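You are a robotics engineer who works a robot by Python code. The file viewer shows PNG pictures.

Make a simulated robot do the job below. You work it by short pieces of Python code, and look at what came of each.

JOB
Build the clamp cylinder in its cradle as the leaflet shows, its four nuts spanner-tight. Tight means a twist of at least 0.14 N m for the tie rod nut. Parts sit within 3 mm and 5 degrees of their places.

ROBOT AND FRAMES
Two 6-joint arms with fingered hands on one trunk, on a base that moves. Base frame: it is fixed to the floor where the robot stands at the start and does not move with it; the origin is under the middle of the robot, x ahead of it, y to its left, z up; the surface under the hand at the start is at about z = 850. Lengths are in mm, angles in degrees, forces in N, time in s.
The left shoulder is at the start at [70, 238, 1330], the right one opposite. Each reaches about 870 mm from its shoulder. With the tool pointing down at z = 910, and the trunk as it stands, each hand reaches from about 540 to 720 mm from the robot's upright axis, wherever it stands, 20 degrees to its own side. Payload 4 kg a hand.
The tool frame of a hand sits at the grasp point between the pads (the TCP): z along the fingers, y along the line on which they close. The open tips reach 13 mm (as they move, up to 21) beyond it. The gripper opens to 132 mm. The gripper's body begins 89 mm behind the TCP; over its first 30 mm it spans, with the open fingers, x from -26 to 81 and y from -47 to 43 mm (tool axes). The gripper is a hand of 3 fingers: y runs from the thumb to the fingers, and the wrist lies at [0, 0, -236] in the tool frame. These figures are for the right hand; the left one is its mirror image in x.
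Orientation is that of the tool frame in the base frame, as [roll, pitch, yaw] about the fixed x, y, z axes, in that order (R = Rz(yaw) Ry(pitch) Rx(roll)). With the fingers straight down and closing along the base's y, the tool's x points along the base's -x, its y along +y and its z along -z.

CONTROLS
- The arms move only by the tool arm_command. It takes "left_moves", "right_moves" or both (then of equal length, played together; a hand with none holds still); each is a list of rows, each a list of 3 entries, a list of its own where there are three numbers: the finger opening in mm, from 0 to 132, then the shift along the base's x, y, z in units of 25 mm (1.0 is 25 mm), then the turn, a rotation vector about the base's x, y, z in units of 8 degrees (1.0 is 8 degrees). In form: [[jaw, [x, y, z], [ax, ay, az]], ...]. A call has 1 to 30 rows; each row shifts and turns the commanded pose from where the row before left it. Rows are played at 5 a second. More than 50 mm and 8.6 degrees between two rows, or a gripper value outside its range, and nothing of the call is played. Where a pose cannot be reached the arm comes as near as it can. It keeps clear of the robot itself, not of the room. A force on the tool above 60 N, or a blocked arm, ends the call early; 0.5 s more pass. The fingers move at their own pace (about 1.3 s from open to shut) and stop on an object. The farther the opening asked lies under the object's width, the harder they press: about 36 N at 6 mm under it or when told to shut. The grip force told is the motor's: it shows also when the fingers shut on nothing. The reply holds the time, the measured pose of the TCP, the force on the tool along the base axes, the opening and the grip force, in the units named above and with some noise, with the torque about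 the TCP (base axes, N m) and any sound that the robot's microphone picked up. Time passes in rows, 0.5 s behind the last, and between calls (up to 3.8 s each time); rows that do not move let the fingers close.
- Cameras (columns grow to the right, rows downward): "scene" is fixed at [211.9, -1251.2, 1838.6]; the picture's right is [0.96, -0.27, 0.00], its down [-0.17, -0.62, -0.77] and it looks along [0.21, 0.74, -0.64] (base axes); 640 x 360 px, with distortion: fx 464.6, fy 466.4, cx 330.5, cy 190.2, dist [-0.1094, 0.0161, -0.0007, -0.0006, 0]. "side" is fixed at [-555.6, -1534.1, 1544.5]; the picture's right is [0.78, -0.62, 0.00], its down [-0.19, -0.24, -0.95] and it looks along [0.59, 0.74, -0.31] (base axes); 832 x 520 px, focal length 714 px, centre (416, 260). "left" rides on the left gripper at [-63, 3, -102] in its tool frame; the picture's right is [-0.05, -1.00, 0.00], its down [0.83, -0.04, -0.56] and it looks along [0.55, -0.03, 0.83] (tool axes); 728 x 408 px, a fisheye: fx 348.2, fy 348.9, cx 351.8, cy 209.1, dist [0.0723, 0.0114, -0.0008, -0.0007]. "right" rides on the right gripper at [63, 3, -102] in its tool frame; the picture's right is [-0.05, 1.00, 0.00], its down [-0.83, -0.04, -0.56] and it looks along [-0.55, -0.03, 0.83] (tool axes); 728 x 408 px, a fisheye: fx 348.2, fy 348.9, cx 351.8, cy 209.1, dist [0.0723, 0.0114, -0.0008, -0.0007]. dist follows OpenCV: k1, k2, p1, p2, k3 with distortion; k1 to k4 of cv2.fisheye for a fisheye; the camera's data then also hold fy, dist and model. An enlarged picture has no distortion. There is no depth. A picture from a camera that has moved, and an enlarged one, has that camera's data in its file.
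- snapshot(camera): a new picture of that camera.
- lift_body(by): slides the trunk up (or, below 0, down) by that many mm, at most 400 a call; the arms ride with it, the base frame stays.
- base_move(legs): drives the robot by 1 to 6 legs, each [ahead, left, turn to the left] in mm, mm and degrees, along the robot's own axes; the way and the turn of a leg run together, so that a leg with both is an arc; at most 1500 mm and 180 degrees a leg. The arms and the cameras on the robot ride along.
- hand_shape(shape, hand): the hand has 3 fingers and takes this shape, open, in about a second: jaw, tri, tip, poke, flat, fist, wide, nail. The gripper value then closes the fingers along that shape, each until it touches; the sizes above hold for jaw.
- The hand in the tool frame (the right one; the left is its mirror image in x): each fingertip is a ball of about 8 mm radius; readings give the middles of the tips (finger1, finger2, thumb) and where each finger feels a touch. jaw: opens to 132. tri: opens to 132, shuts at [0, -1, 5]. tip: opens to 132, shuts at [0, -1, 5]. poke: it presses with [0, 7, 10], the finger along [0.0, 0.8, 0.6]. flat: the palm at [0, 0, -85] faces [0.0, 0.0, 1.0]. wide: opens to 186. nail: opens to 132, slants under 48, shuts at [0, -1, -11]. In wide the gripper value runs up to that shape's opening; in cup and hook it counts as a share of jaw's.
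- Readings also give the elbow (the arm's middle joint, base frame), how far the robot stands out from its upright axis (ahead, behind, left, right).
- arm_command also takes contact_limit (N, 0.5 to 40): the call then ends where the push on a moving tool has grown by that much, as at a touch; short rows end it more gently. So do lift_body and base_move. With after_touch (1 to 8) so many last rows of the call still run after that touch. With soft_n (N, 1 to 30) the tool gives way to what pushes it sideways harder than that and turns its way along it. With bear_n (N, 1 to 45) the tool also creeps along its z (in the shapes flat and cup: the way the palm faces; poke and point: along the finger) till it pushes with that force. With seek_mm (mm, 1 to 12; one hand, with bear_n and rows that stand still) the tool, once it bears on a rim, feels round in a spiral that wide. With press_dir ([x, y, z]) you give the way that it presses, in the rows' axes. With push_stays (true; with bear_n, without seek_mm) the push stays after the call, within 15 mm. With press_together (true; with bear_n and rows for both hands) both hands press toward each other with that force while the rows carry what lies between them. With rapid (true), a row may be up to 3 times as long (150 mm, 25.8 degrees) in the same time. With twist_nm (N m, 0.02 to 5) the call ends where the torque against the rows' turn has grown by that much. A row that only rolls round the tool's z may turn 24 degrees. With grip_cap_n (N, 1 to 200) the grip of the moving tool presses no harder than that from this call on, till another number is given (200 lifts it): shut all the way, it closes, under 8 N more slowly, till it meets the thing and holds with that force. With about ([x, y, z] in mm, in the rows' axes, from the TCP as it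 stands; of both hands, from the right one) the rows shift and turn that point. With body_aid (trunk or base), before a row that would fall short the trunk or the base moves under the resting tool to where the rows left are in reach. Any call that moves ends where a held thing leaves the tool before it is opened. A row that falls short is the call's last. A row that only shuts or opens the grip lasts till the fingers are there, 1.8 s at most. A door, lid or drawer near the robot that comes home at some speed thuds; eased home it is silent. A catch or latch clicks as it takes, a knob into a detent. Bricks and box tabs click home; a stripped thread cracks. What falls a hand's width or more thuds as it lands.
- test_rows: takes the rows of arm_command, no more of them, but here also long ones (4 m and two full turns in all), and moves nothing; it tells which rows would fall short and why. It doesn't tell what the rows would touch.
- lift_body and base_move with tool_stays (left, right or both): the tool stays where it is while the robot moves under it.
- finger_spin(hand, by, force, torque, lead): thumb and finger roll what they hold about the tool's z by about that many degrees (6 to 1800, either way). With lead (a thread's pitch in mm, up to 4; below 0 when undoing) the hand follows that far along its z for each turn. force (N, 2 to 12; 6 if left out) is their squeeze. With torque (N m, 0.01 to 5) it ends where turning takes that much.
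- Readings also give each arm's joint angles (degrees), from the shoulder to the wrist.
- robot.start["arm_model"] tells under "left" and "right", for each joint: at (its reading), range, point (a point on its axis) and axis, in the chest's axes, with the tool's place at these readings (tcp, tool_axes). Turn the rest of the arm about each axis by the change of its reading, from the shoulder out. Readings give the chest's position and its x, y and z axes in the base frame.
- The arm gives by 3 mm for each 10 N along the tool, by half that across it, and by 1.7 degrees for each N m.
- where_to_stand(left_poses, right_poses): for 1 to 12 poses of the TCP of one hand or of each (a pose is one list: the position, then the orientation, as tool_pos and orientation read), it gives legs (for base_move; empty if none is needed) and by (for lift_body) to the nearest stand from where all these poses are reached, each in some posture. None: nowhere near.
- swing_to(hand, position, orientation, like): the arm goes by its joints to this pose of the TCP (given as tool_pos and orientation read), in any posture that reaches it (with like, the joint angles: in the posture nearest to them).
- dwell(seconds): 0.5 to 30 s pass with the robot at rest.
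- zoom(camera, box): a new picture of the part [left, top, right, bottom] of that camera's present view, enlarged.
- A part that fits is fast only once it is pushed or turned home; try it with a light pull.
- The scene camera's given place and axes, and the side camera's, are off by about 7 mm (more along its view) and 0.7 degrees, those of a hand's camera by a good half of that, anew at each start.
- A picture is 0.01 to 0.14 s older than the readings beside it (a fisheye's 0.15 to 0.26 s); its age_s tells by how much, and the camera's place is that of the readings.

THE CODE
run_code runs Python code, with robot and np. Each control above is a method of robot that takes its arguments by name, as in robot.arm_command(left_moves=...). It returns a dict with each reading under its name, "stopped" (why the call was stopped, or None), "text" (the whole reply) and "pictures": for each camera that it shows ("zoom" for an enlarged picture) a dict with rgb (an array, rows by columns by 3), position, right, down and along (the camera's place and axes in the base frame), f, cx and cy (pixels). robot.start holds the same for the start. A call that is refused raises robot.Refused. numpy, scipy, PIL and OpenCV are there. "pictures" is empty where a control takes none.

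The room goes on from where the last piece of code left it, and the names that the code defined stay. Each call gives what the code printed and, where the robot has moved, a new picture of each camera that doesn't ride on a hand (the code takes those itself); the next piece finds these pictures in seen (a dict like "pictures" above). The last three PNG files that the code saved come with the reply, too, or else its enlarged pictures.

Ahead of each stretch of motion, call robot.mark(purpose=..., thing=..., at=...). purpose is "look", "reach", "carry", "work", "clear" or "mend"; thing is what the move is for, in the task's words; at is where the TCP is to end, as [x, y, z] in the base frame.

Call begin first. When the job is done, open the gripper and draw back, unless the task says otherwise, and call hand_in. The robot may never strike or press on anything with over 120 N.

Request:
begin()

```text
The code runs in /workdir/runs/start0.
t: 0.0
left_tool_pos: [438.4, 236.7, 928.1]
left_orientation: [179.9, 28.6, 180.0]
left_contact_force: [0.0, -0.4, 0.4]
left_ft_torque: [-0.01, -0.04, 0.01]
left_finger_gap: 131.9
left_finger_force: 0.1
left_shape: jaw
left_fingertips: [[-12.6, 73.8, 4.7], [12.1, 73.9, 5.4], [0.1, -75.1, 3.0]]
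left_joint angles: [-11.9, 0.0, 0.0, 130.9, 0.0, -90.3, 90.0]
left_elbow: [31.8, 236.3, 1008.7]
right_tool_pos: [409.9, -361.9, 1030.2]
right_orientation: [179.9, -0.1, 180.0]
right_contact_force: [0.1, 0.2, 0.3]
right_ft_torque: [0.02, 0.03, -0.01]
right_finger_gap: 131.9
right_finger_force: 0.0
right_shape: jaw
right_fingertips: [[12.2, 74.5, 5.2], [-12.3, 74.7, 5.3], [-0.3, -75.0, 4.2]]
right_joint angles: [-33.5, 137.7, 0.0, 120.9, 113.6, -37.7, -55.7]
right_elbow: [226.2, -452.6, 1508.5]
trunk travel left (down, up): [-775.0, 165.0]
robot x, y, heading: [2.2, 1.2, -0.0]
stands out: [468.0, 235.0, 320.0, 532.0]
chest position: [2.1, -1.3, 1329.3]
chest axes: [[1.0, 0.0, -0.0018], [0.0, 1.0, 0.0007], [0.0018, -0.0007, 1.0]]
at 0 s; pictures: scene, side
```

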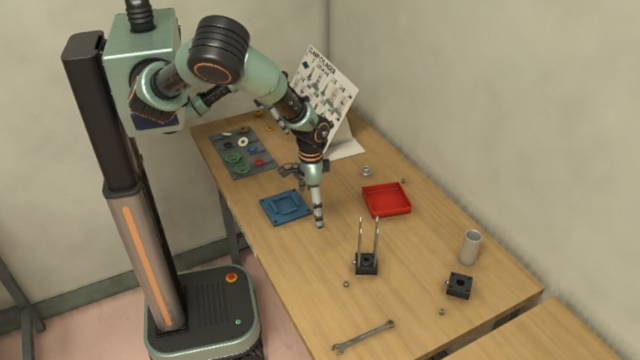

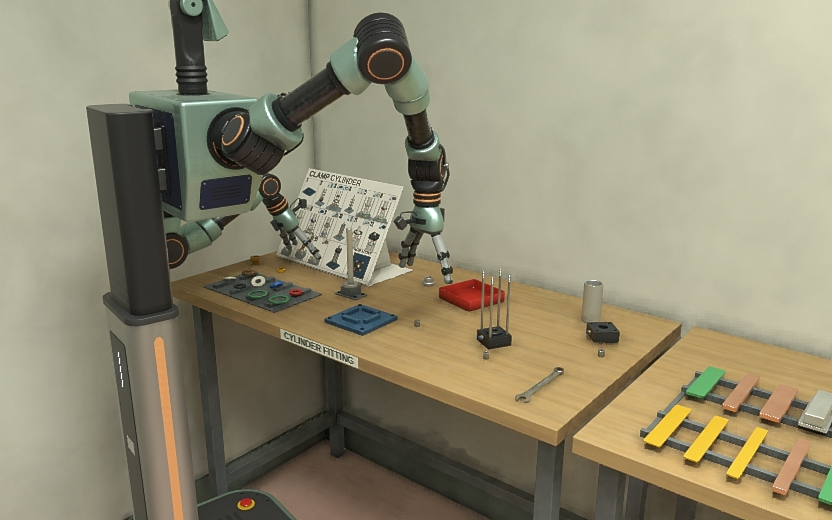

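```python
from PIL import Image
import cv2, os
print(robot.start.keys())
print(robot.start['arm_model'])
def save(p,name,scale=1):
    im=Image.fromarray(p['rgb'] if isinstance(p,dict) else p)
    if scale!=1: im=im.resize((int(im.width*scale),int(im.height*scale)),Image.LANCZOS)
    im.save(name)
r=robot.zoom(camera='side',box=[270,160,420,290])
print(r['text'])
z=r['pictures']['zoom']; print({k:(v if k!='rgb' else v.shape) for k,v in z.items()})
save(z,'z1.png')
r=robot.snapshot(camera='left'); L=r['pictures']['left']; save(L,'l.png',1.5)
print({k:(v if k!='rgb' else v.shape) for k,v in L.items()})
r=robot.snapshot(camera='right'); R=r['pictures']['right']; save(R,'r.png',1.5)
```

```text
dict_keys(['stopped', 'text', 't', 'left_tool_pos', 'left_orientation', 'left_contact_force', 'left_ft_torque', 'left_finger_gap', 'left_finger_force', 'left_shape', 'left_fingertips', 'left_joint angles', 'left_elbow', 'right_tool_pos', 'right_orientation', 'right_contact_force', 'right_ft_torque', 'right_finger_gap', 'right_finger_force', 'right_shape', 'right_fingertips', 'right_joint angles', 'right_elbow', 'trunk travel left (down, up)', 'robot x, y, heading', 'stands out', 'chest position', 'chest axes', 'pictures', 'arm_model'])
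{'left': {'at': [-11.91, 0.01, 0.0, 130.9, 0.0, -90.29, 90.0], 'range': [[-66.0, 170.0], [-23.0, 147.0], [0.0, 0.0], [2.0, 144.0], [-164.0, 164.0], [-115.0, 115.0], [-172.0, 172.0]], 'point': [[67.6, 168.8, 0.4], [67.6, 238.6, 0.4], [48.0, 238.5, -93.7], [31.3, 238.4, -319.5], [134.1, 238.4, -296.6], [321.6, 238.5, -192.3], [348.1, 238.4, -240.5]], 'axis': [[0.0, -1.0, 0.0007], [0.9788, -0.0001, -0.2046], [0.0, 0.0, 0.0], [0.0, -1.0, 0.0006], [-0.8739, -0.0002, -0.4862], [-0.0001, -1.0, 0.0006], [-0.4817, 0.0005, 0.8764]], 'slides': [False, False, False, False, False, False, False], 'tcp': [435.4, 238.3, -399.4], 'tool_axes': [[-0.8764, -0.0003, -0.4817], [0.0, 1.0, -0.0006], [0.4817, -0.0005, -0.8764]]}, 'right': {'at': [-33.54, 137.72, 0.0, 120.9, 113.64, -37.69, -55.66], 'range': [[-66.0, 170.0], [-23.0, 147.0], [0.0, 0.0], [2.0, 144.0], [-164.0, 164.0], [-115.0, 115.0], [-172.0, 172.0]], 'point': [[67.6, -167.0, 0.7], [67.6, -236.8, 0.7], [106.9, -301.4, 60.1], [223.3, -452.3, 182.3], [297.7, -434.7, 109.9], [406.4, -360.8, -59.6], [406.6, -360.8, -114.6]], 'axis': [[0.0, -1.0, 0.0007], [-0.8345, 0.0004, 0.5511], [0.0, 0.0, 0.0], [0.3707, 0.7402, 0.5609], [0.5067, 0.3449, -0.7901], [0.5644, -0.8255, 0.0015], [0.0024, -0.0002, -1.0]], 'slides': [False, False, False, False, False, False, False], 'tcp': [407.0, -360.8, -295.9], 'tool_axes': [[-1.0, -0.0004, -0.0024], [-0.0004, 1.0, -0.0002], [0.0024, -0.0002, -1.0]]}}
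4.00 times; it has an f, cx and cy of its own
{'position': array([ -555.6, -1534.1,  1544.5]), 'right': array([ 0.781 , -0.6245,  0.    ]), 'down': array([-0.1917, -0.2398, -0.9517]), 'along': array([ 0.5943,  0.7433, -0.307 ]), 'f': 2857.4, 'cx': 700.0, 'cy': 400.0, 'age_s': 0.048, 'rgb': (520, 832, 3)}
{'position': array([ 445.2,  241.3, 1047. ]), 'right': array([ 0.0462, -0.9987,  0.0236]), 'down': array([-0.9949, -0.0438,  0.0903]), 'along': array([-0.0892, -0.0276, -0.9957]), 'f': 348.2, 'cx': 351.8, 'cy': 209.1, 'fy': 348.9, 'dist': array([ 0.0723,  0.0114, -0.0008, -0.0007]), 'model': 'fisheye', 'age_s': 0.244, 'rgb': (408, 728, 3)}
at 0 s; pictures: z1.png, l.png, r.png
```

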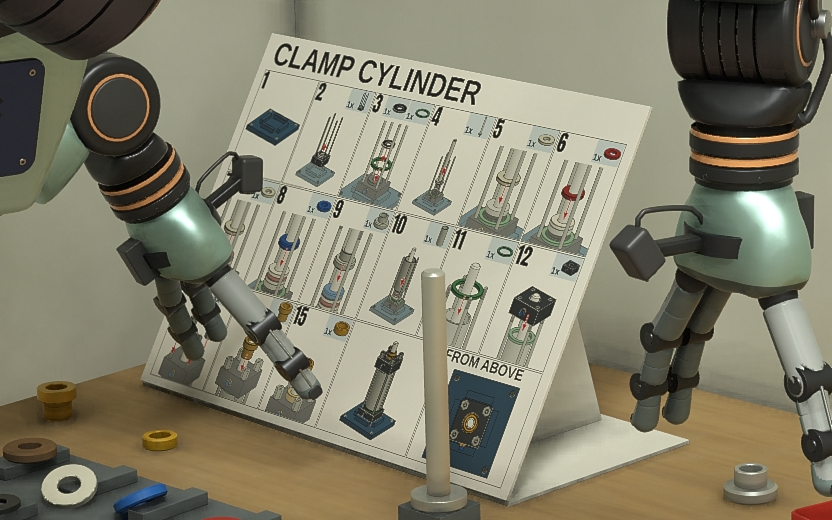

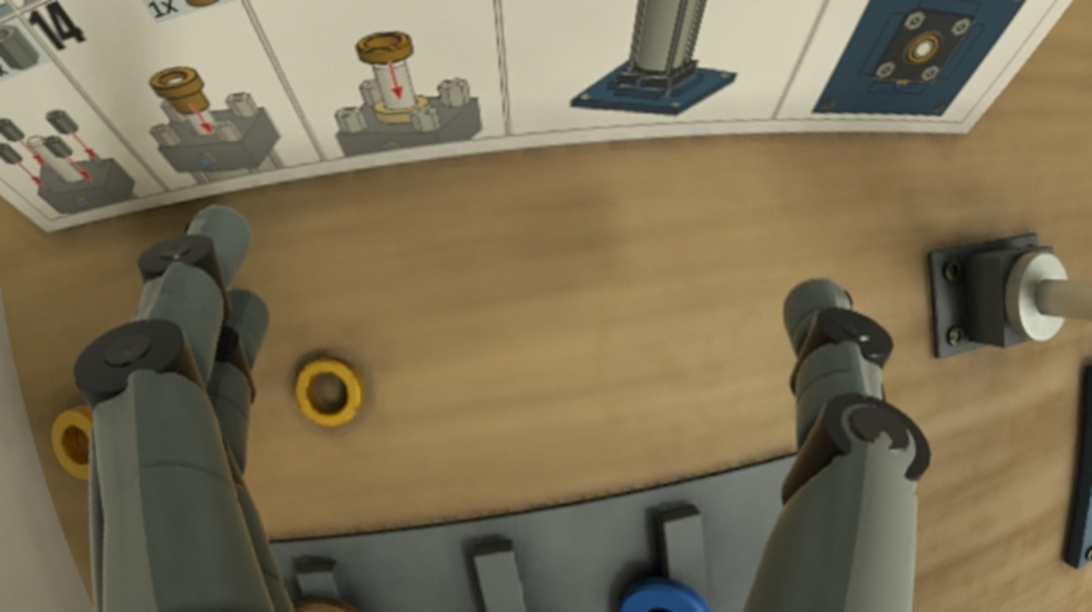

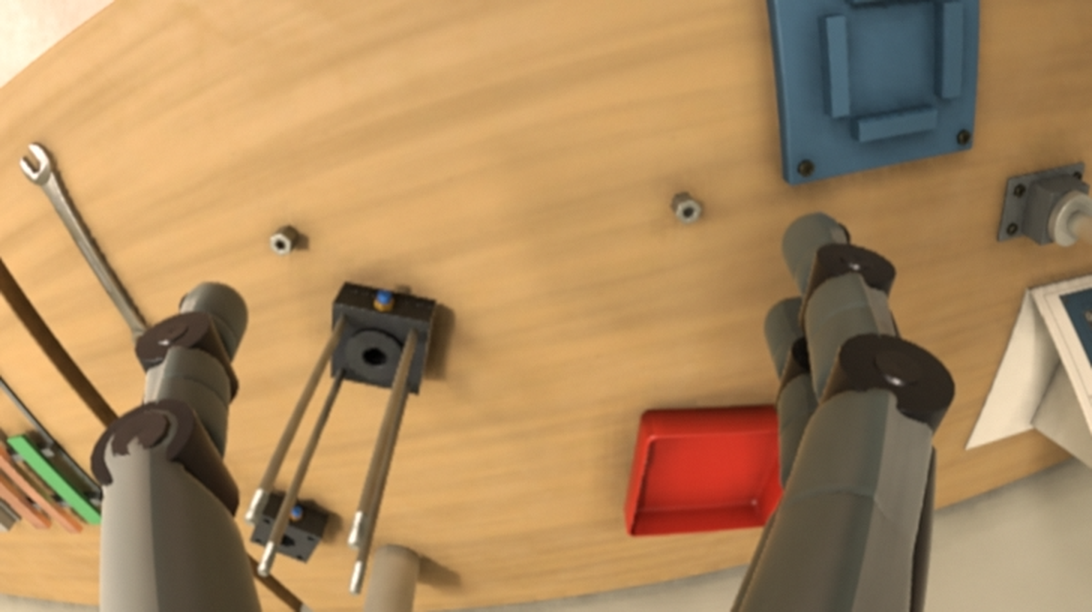

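```python
def zoom(cam,box,name=None,scale=1):
    r=robot.zoom(camera=cam,box=list(box)); z=r['pictures']['zoom']
    if name: save(z,name,scale)
    return z
zoom('side',[300,170,365,212],'z1.png',1.5)
zoom('side',[345,180,410,222],'z2.png',1.5)
zoom('side',[290,200,360,244],'z3.png',1.5)
```

```text
at 0 s; pictures: z1.png, z2.png, z3.png
```

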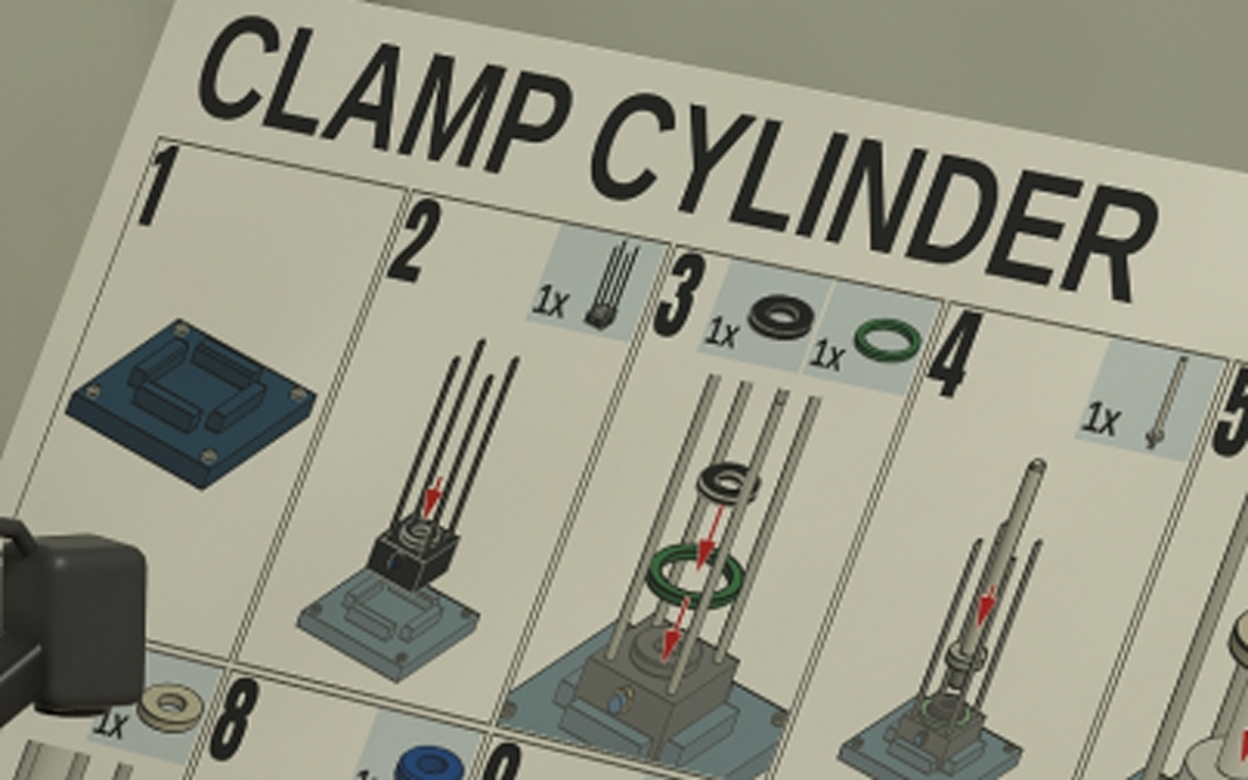

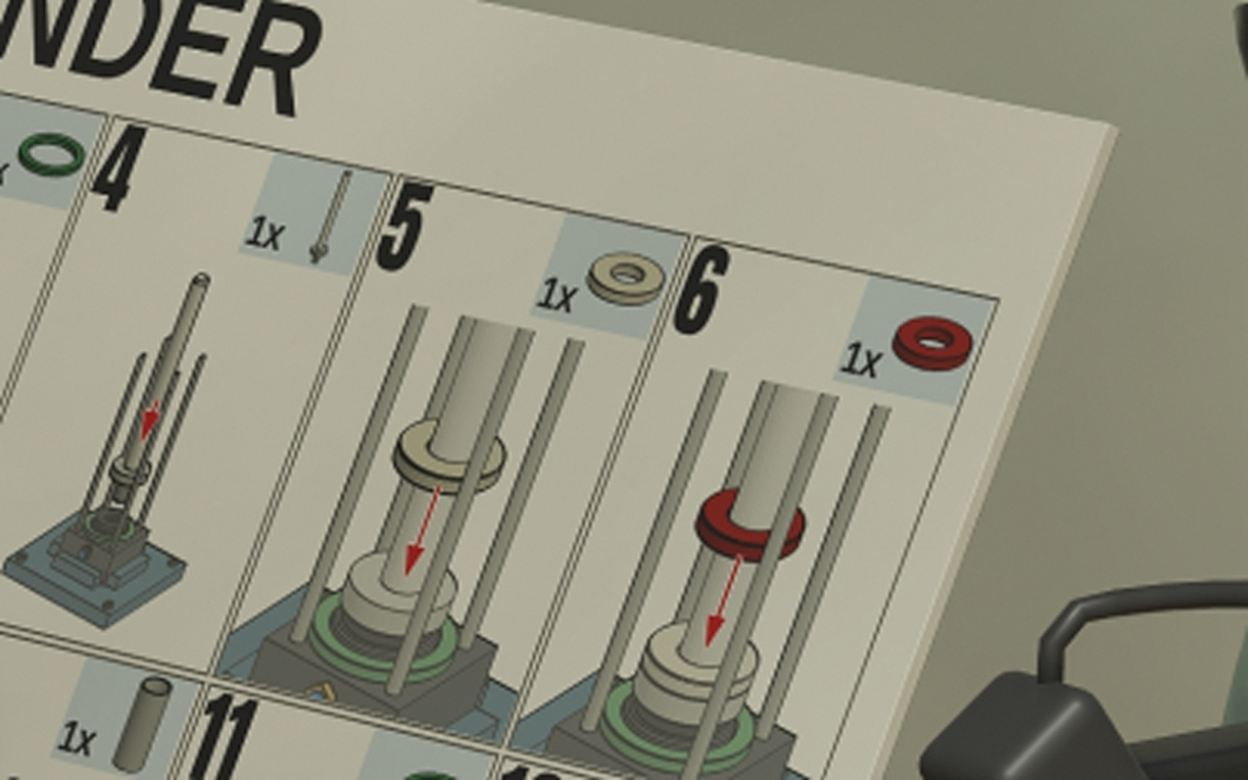

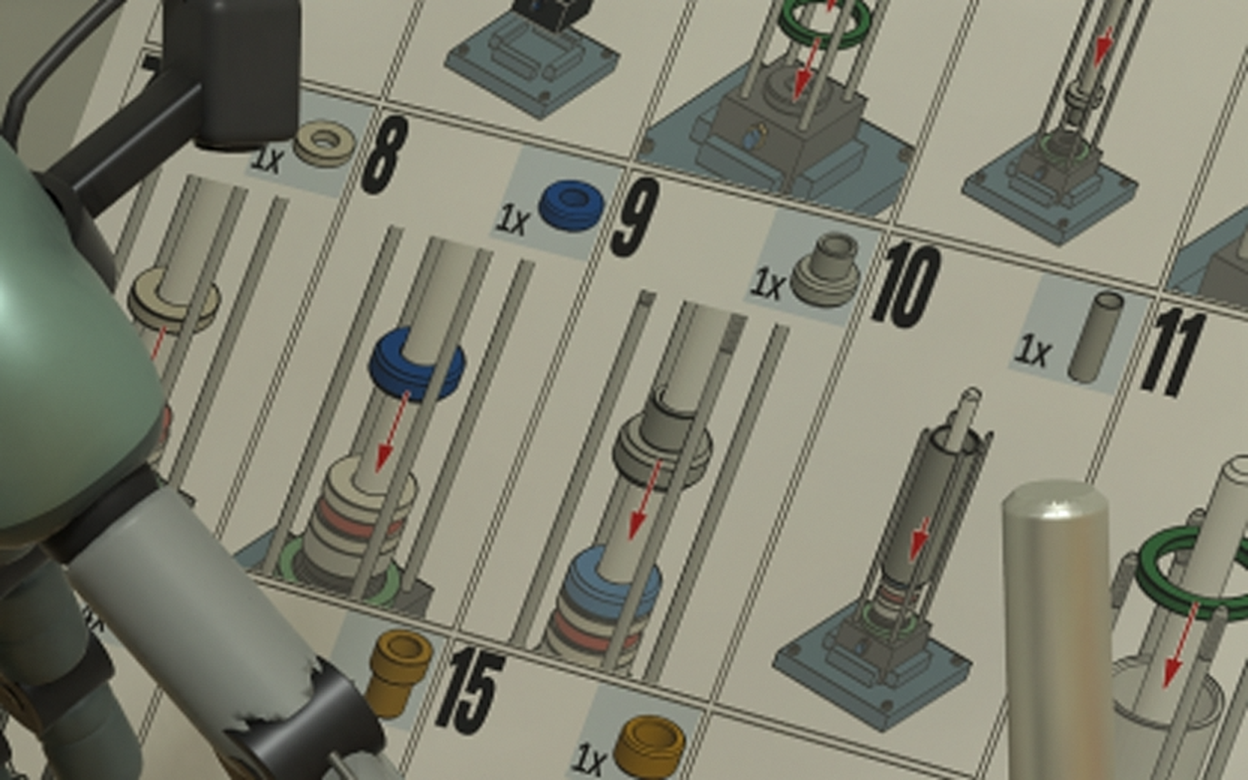

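```python
zoom('scene',[280,40,370,110],'z1.png',2)
zoom('scene',[280,80,370,150],'z2.png',2)
zoom('side',[330,210,400,280],'z3.png',1.5)
```

```text
at 0 s; pictures: z1.png, z2.png, z3.png
```

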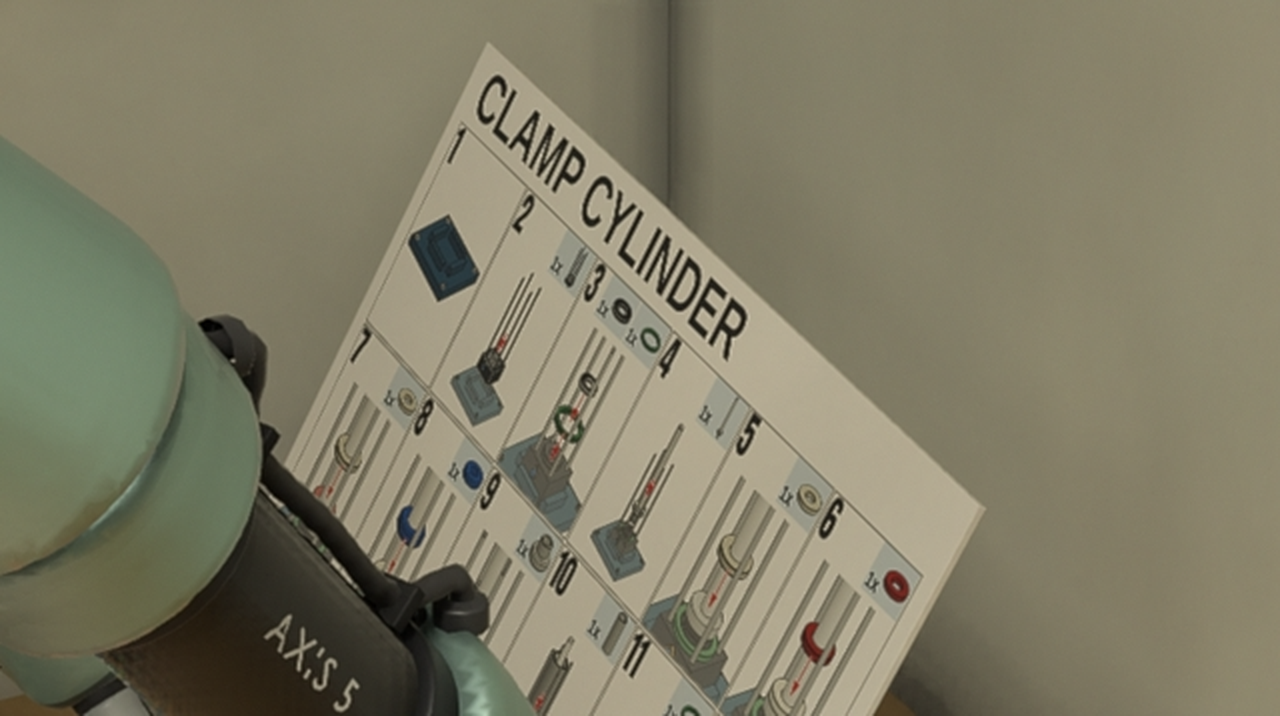

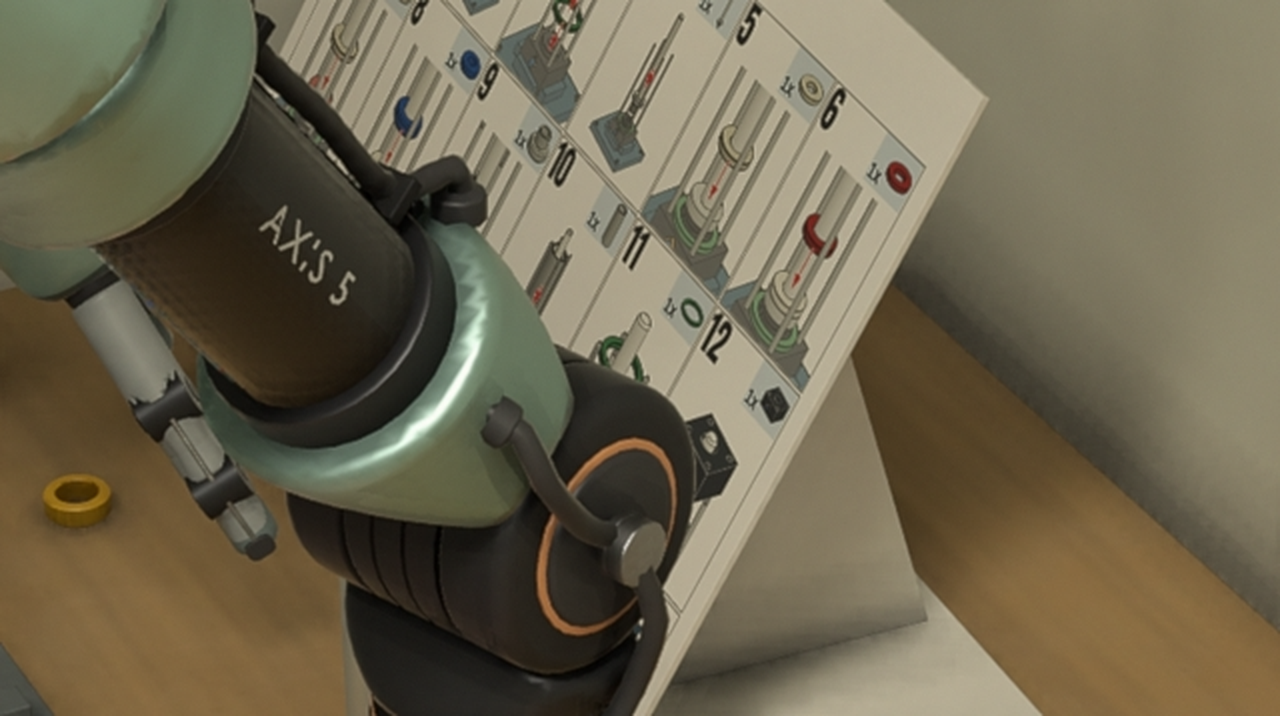

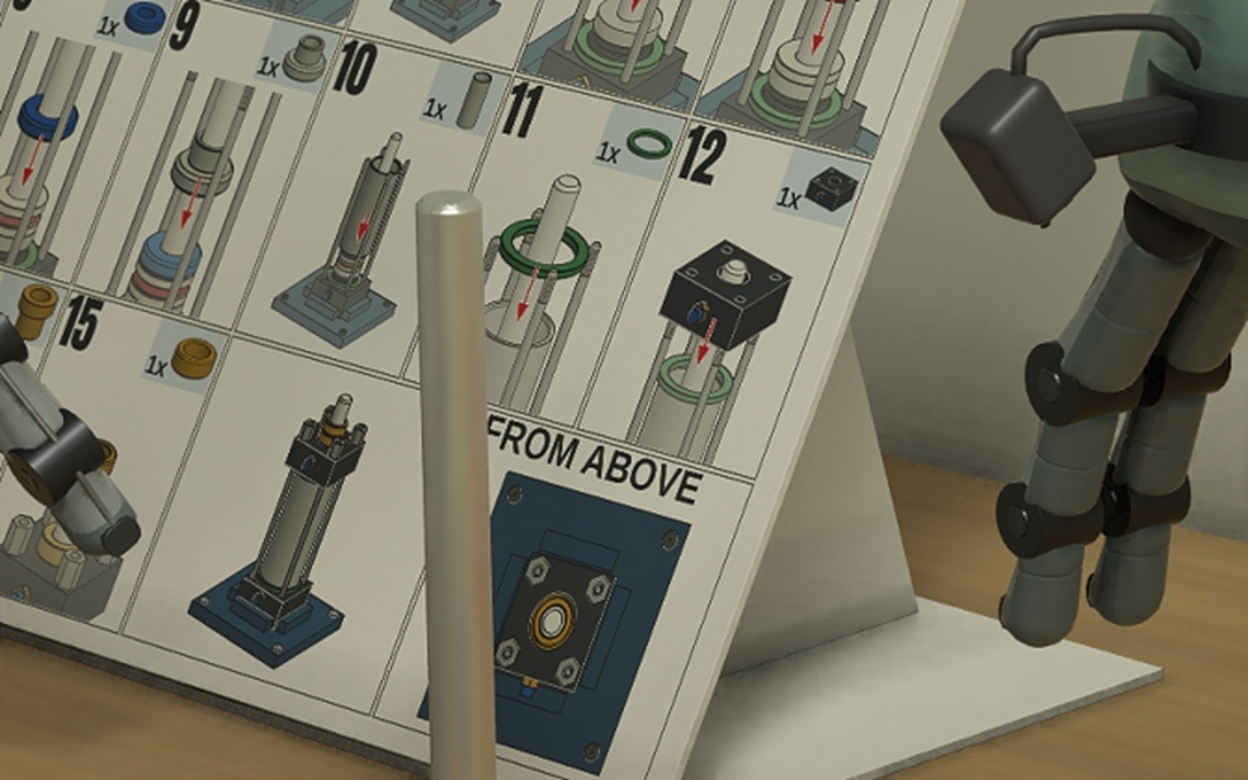

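```python
zoom('scene',[195,100,305,185],'z1.png',2)
zoom('side',[195,245,335,320],'z2.png',1.5)
zoom('side',[310,260,450,345],'z3.png',1.5)
```

```text
at 0 s; pictures: z1.png, z2.png, z3.png
```

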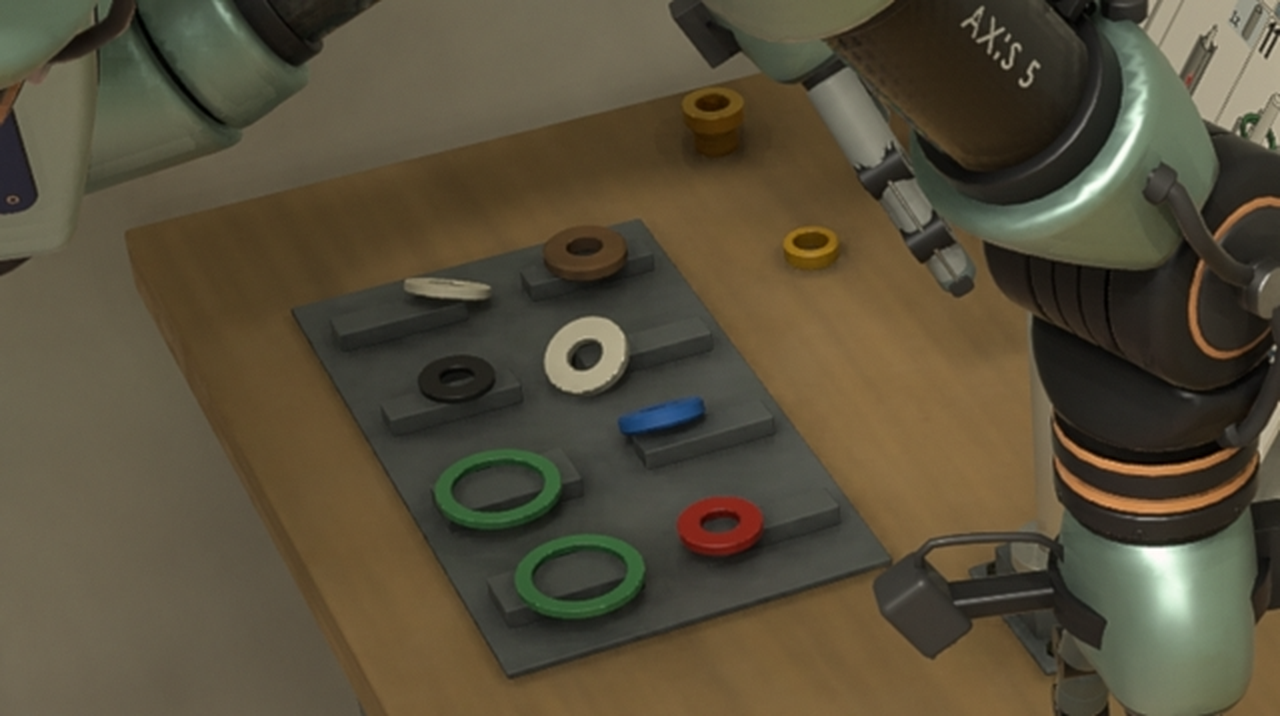

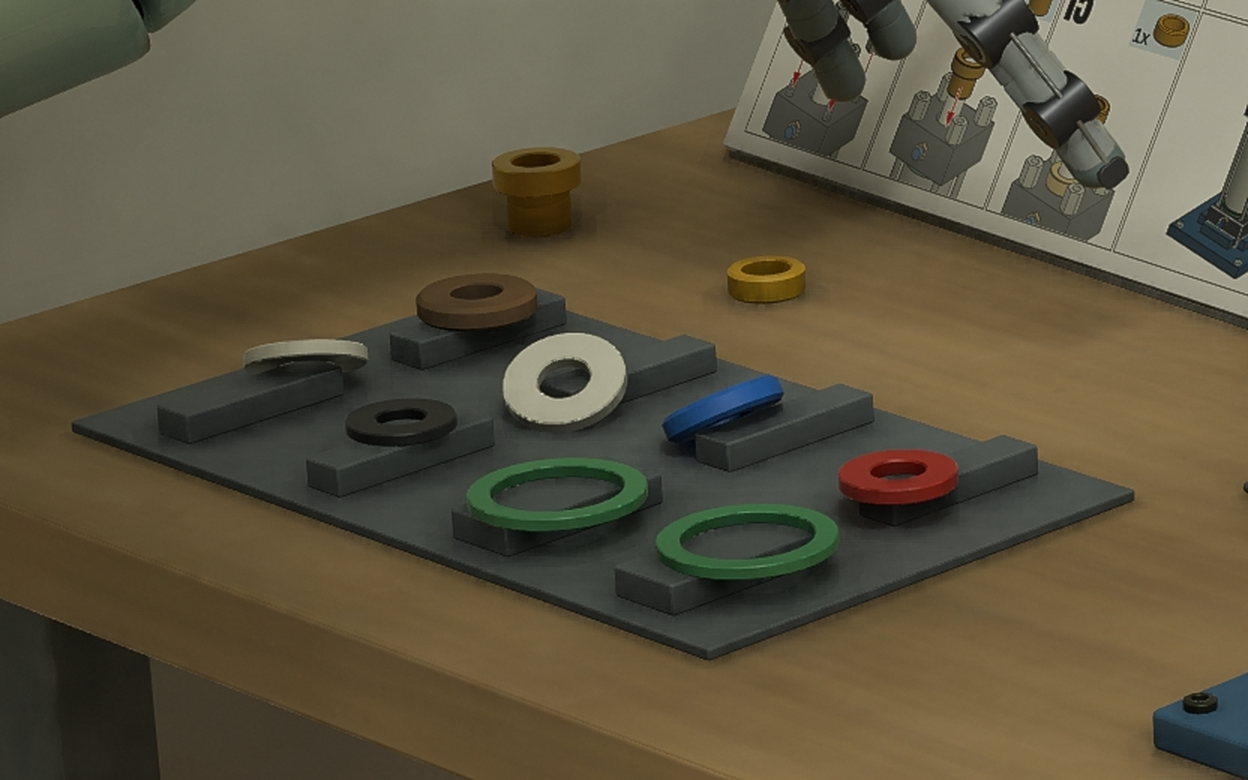

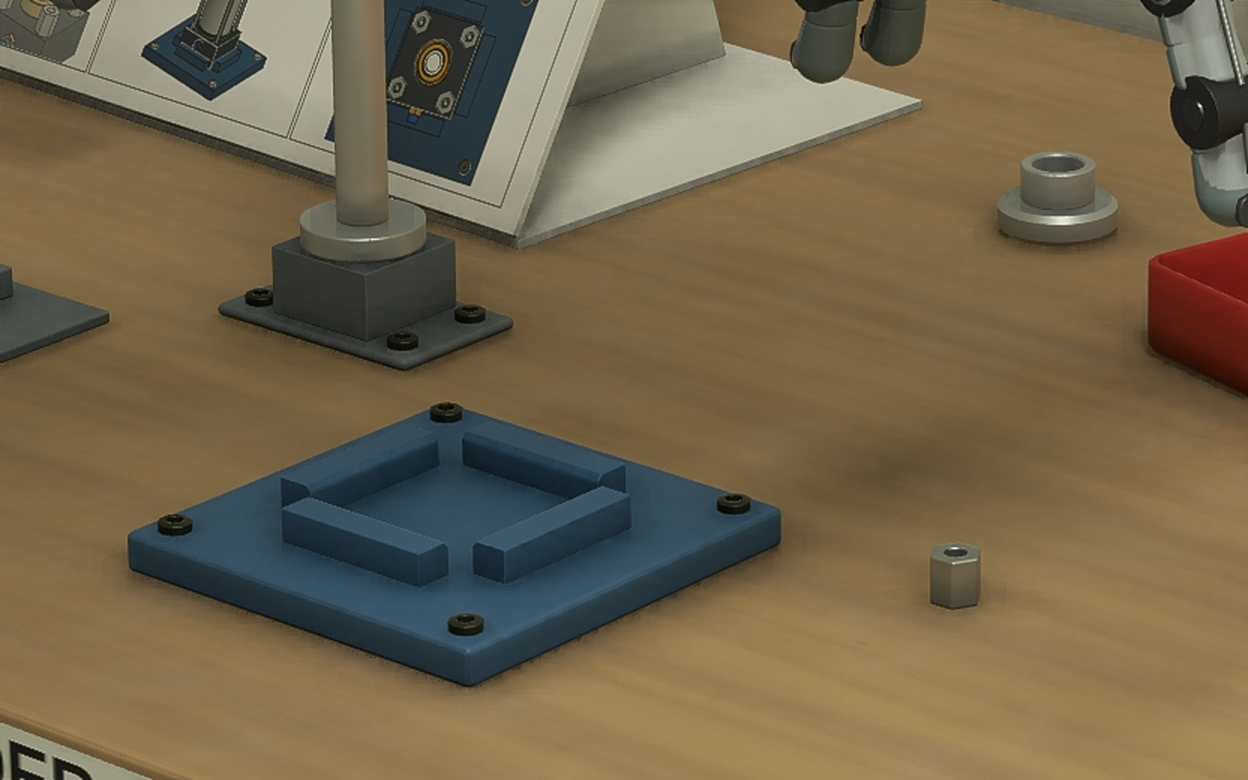

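```python
zoom('scene',[330,205,490,315],'z1.png',2)
zoom('side',[450,262,640,372],'z2.png',1.5)
zoom('scene',[250,150,420,240],'z3.png',2)
```

```text
at 0 s; pictures: z1.png, z2.png, z3.png
```

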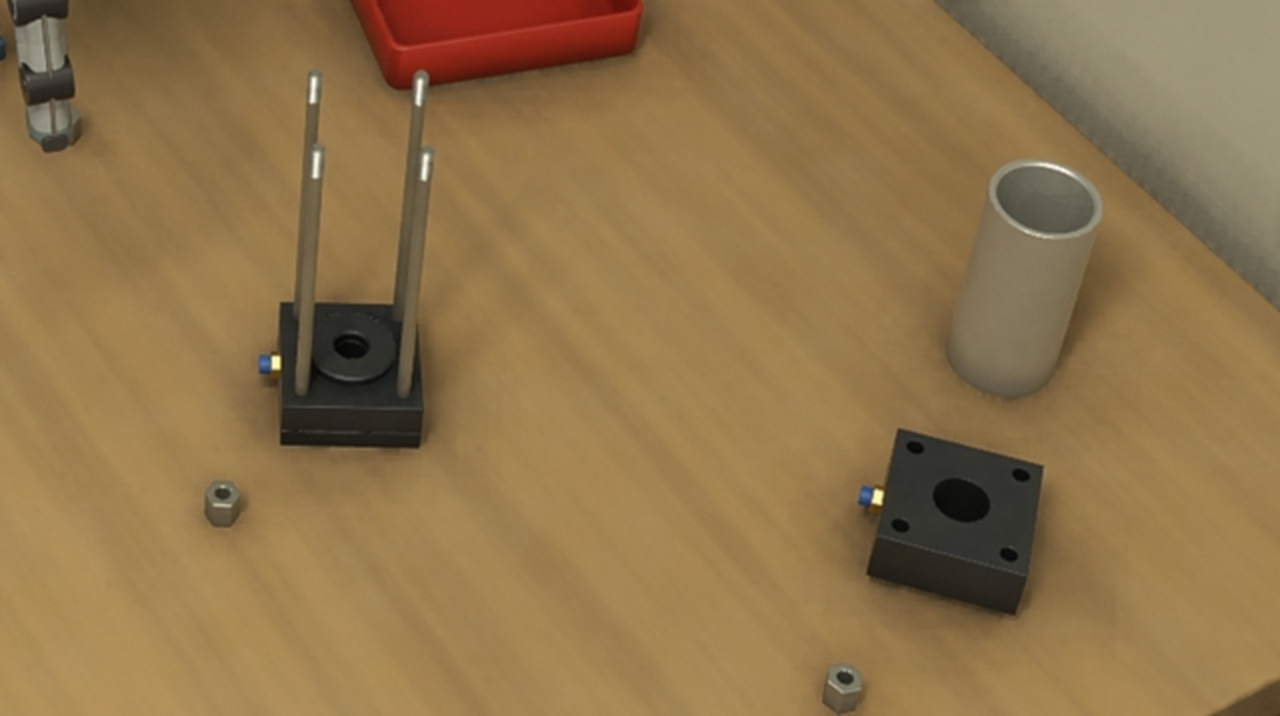

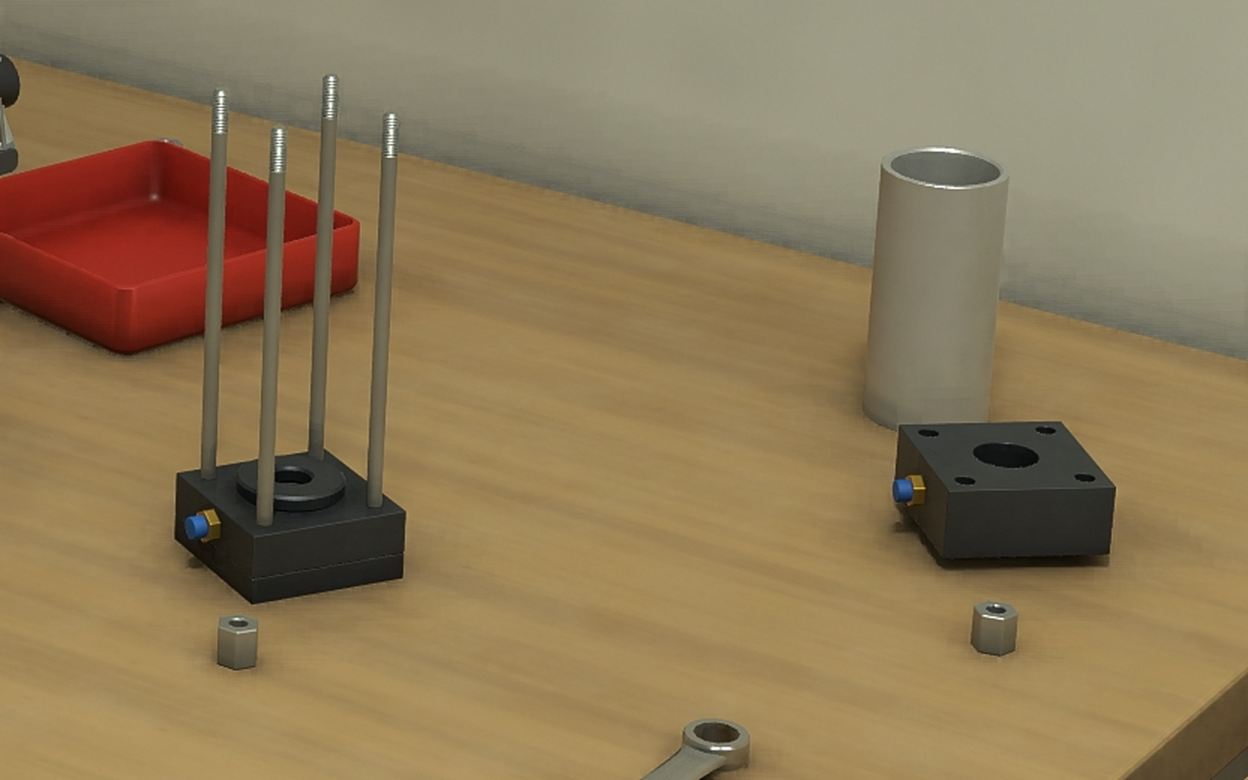

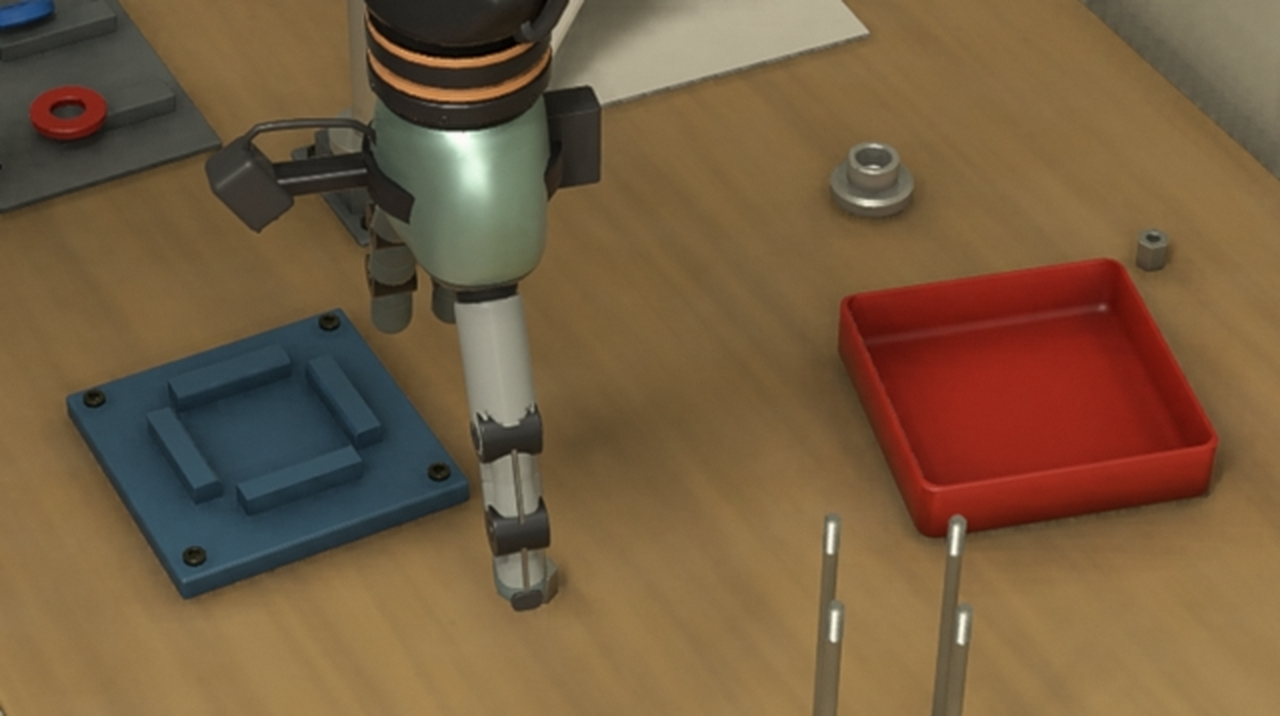

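```python
from scipy.spatial.transform import Rotation as Rot
from scipy.optimize import least_squares
np.set_printoptions(precision=2,suppress=True,linewidth=160)
def camR(p): 
    M=np.array([p['right'],p['down'],p['along']],float)
    u,s,vt=np.linalg.svd(M); return u@vt
def pix2n(p,uv):
    uv=np.asarray(uv,float).reshape(-1,1,2)
    K=np.array([[p['f'],0,p['cx']],[0,p.get('fy',p['f']),p['cy']],[0,0,1]],float)
    if p.get('model')=='fisheye':
        n=cv2.fisheye.undistortPoints(uv,K,np.array(p['dist'],float))
    elif 'dist' in p and p['dist'] is not None:
        n=cv2.undistortPointsIter(uv,K,np.array(p['dist'],float),None,None,(3,50,1e-9))
    else:
        n=cv2.undistortPoints(uv,K,None)
    return n.reshape(-1,2)
def ray(p,uv):
    n=pix2n(p,uv)[0]; d=camR(p).T@np.array([n[0],n[1],1]); return np.array(p['position'],float),d/np.linalg.norm(d)
def onz(p,uv,z):
    o,d=ray(p,uv); return o+d*(z-o[2])/d[2]
def proj(p,X):
    X=np.asarray(X,float).reshape(-1,3); c=(X-np.array(p['position']))@camR(p).T
    K=np.array([[p['f'],0,p['cx']],[0,p.get('fy',p['f']),p['cy']],[0,0,1]],float)
    if p.get('model')=='fisheye':
        uv,_=cv2.fisheye.projectPoints(c.reshape(-1,1,3),np.zeros(3),np.zeros(3),K,np.array(p['dist'],float))
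    else:
        uv,_=cv2.projectPoints(c,np.zeros(3),np.zeros(3),K,np.array(p['dist'],float) if p.get('dist') is not None else None)
    return uv.reshape(-1,2)
def tri(obs):
    A=np.zeros((3,3));b=np.zeros(3);rs=[]
    for p,uv in obs:
        o,d=ray(p,uv);M=np.eye(3)-np.outer(d,d);A+=M;b+=M@o;rs.append((M,o))
    X=np.linalg.solve(A,b); return X,[float(np.linalg.norm(M@(X-o))) for M,o in rs]
S0=robot.start['pictures']['scene'];D0=robot.start['pictures']['side']
print({k:(v if k!='rgb' else v.shape) for k,v in S0.items()})
for n,a,b in [('cradle',(285,207),(361,318)),('basecap',(366,262),(494,336)),('topcap',(459,283),(603,328)),('tube',(473,236),(593,283)),('nut1',(346,283),(486,353)),('nut2',(442,311),(601,351)),('sleeve',(366,169),(429,279)),('red',(259,162),(297,292)),('bush',(258,112),(255,258)),('yring',(270,128),(281,269)),('tablecorner_near_left',(190,127),(160,284)),('sp_open',(338,348),(522,400)),('sp_ring',(390,323),(560,370))]:
    print(n,*tri([(S0,a),(D0,b)]))
for uv in [(190,127),(313,359),(545,288),(350,112)]: print(uv,onz(S0,uv,850))
for uv in [(557,432),(681,324)]: print(uv,onz(D0,uv,850))
```

```text
{'position': array([  211.9, -1251.2,  1838.6]), 'right': array([ 0.96, -0.27,  0.  ]), 'down': array([-0.17, -0.62, -0.77]), 'along': array([ 0.21,  0.74, -0.64]), 'f': 464.6, 'cx': 330.5, 'cy': 190.2, 'fy': 466.4, 'dist': array([-0.11,  0.02, -0.  , -0.  ,  0.  ]), 'model': 'radial', 'age_s': 0.05, 'rgb': (360, 640, 3)}
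cradle [ 369.81 -159.19  858.31] [1.849222081929212, 1.8492220819293368]
basecap [ 539.24 -454.81  866.51] [0.3510956376729147, 0.35109563767261787]
topcap [ 745.19 -605.14  881.96] [0.6382990090688969, 0.6382990090690467]
tube [ 818.47 -515.17  950.66] [1.8091006181052167, 1.8091006181050855]
nut1 [ 464.81 -506.52  863.65] [0.5666664065259616, 0.5666664065258739]
nut2 [ 671.12 -659.97  864.1 ] [1.0693939182142425, 1.0693939182142487]
sleeve [678.36 -51.33 864.71] [0.7358699677474115, 0.7358699677473983]
red [327.67  87.21 866.56] [0.3717501656697156, 0.37175016566973373]
bush [377.29 434.48 866.04] [1.4009931747179816, 1.4009931747178639]
yring [406.02 320.69 853.3 ] [2.02835997638542, 2.028359976385655]
tablecorner_near_left [ 91.71 467.74 830.15] [7.35575249294231, 7.355752492942293]
sp_open [ 393.04 -680.66  848.58] [1.7745284916565376, 1.7745284916563573]
sp_ring [ 533.91 -656.4   860.46] [1.744154121003756, 1.7441541210037976]
(190, 127) [ 98.12 421.41 850.  ]
(313, 359) [ 327.57 -691.72  850.  ]
(545, 288) [ 982.63 -668.19  850.  ]
(350, 112) [750.13 353.87 850.  ]
(557, 432) [ 354.14 -805.76  850.  ]
(681, 324) [ 979.22 -666.33  850.  ]
at 0 s; pictures: none, as the robot has not moved
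```

```python
np.set_printoptions(precision=4,suppress=True,linewidth=160)
for i in range(3):
    r=robot.snapshot(camera='right'); p=r['pictures']['right']; print(list(r.keys()),r['text'],p['position'],p['along'],p['right'])
z=zoom('right',[200,160,320,280],'z1.png',1.5); print({k:(v if k!='rgb' else v.shape) for k,v in z.items()})
z=zoom('right',[500,0,728,170],'z2.png',1.5); print({k:(v if k!='rgb' else v.shape) for k,v in z.items()})
z=zoom('left',[0,0,330,180],'z3.png',1.5); print({k:(v if k!='rgb' else v.shape) for k,v in z.items()})
z=zoom('scene',[330,205,490,315]); print({k:(v if k!='rgb' else v.shape) for k,v in z.items()})
import inspect
print([m for m in dir(robot) if not m.startswith('_')])
```

```text
['stopped', 'text', 'taken', 'pictures'] taken [ 347.6 -359.9 1132.2] [ 0.5527 -0.0291 -0.8329] [ 0.0517  0.9987 -0.0006]
['stopped', 'text', 'taken', 'pictures'] taken [ 347.6 -359.9 1132.2] [ 0.5527 -0.0291 -0.8329] [ 0.0517  0.9987 -0.0006]
['stopped', 'text', 'taken', 'pictures'] taken [ 347.6 -359.9 1132.2] [ 0.5527 -0.0291 -0.8329] [ 0.0517  0.9987 -0.0006]
{'position': array([ 347.6, -359.9, 1132.2]), 'right': array([ 0.0517,  0.9987, -0.0006]), 'down': array([ 0.8317, -0.0427,  0.5535]), 'along': array([ 0.5527, -0.0291, -0.8329]), 'f': 1956.1, 'cx': 907.1, 'cy': 297.9, 'age_s': 0.217, 'rgb': (728, 728, 3)}
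{'position': array([ 347.6, -359.9, 1132.2]), 'right': array([ 0.0517,  0.9987, -0.0006]), 'down': array([ 0.8317, -0.0427,  0.5535]), 'along': array([ 0.5527, -0.0291, -0.8329]), 'f': 539.4, 'cx': -241.8, 'cy': 664.6, 'age_s': 0.217, 'rgb': (728, 728, 3)}
{'position': array([ 445.2,  241.3, 1047. ]), 'right': array([ 0.0462, -0.9987,  0.0236]), 'down': array([-0.9949, -0.0438,  0.0903]), 'along': array([-0.0892, -0.0276, -0.9957]), 'f': 480.3, 'cx': 758.1, 'cy': 608.8, 'age_s': 0.244, 'rgb': (728, 728, 3)}
{'position': array([  211.9, -1251.2,  1838.6]), 'right': array([ 0.9623, -0.272 ,  0.    ]), 'down': array([-0.1743, -0.6167, -0.7676]), 'along': array([ 0.2088,  0.7387, -0.6409]), 'f': 1480.7, 'cx': 60.7, 'cy': -47.1, 'age_s': 0.05, 'rgb': (358, 640, 3)}
['Refused', 'start']
at 0 s; pictures: z1.png, z2.png, z3.png
```

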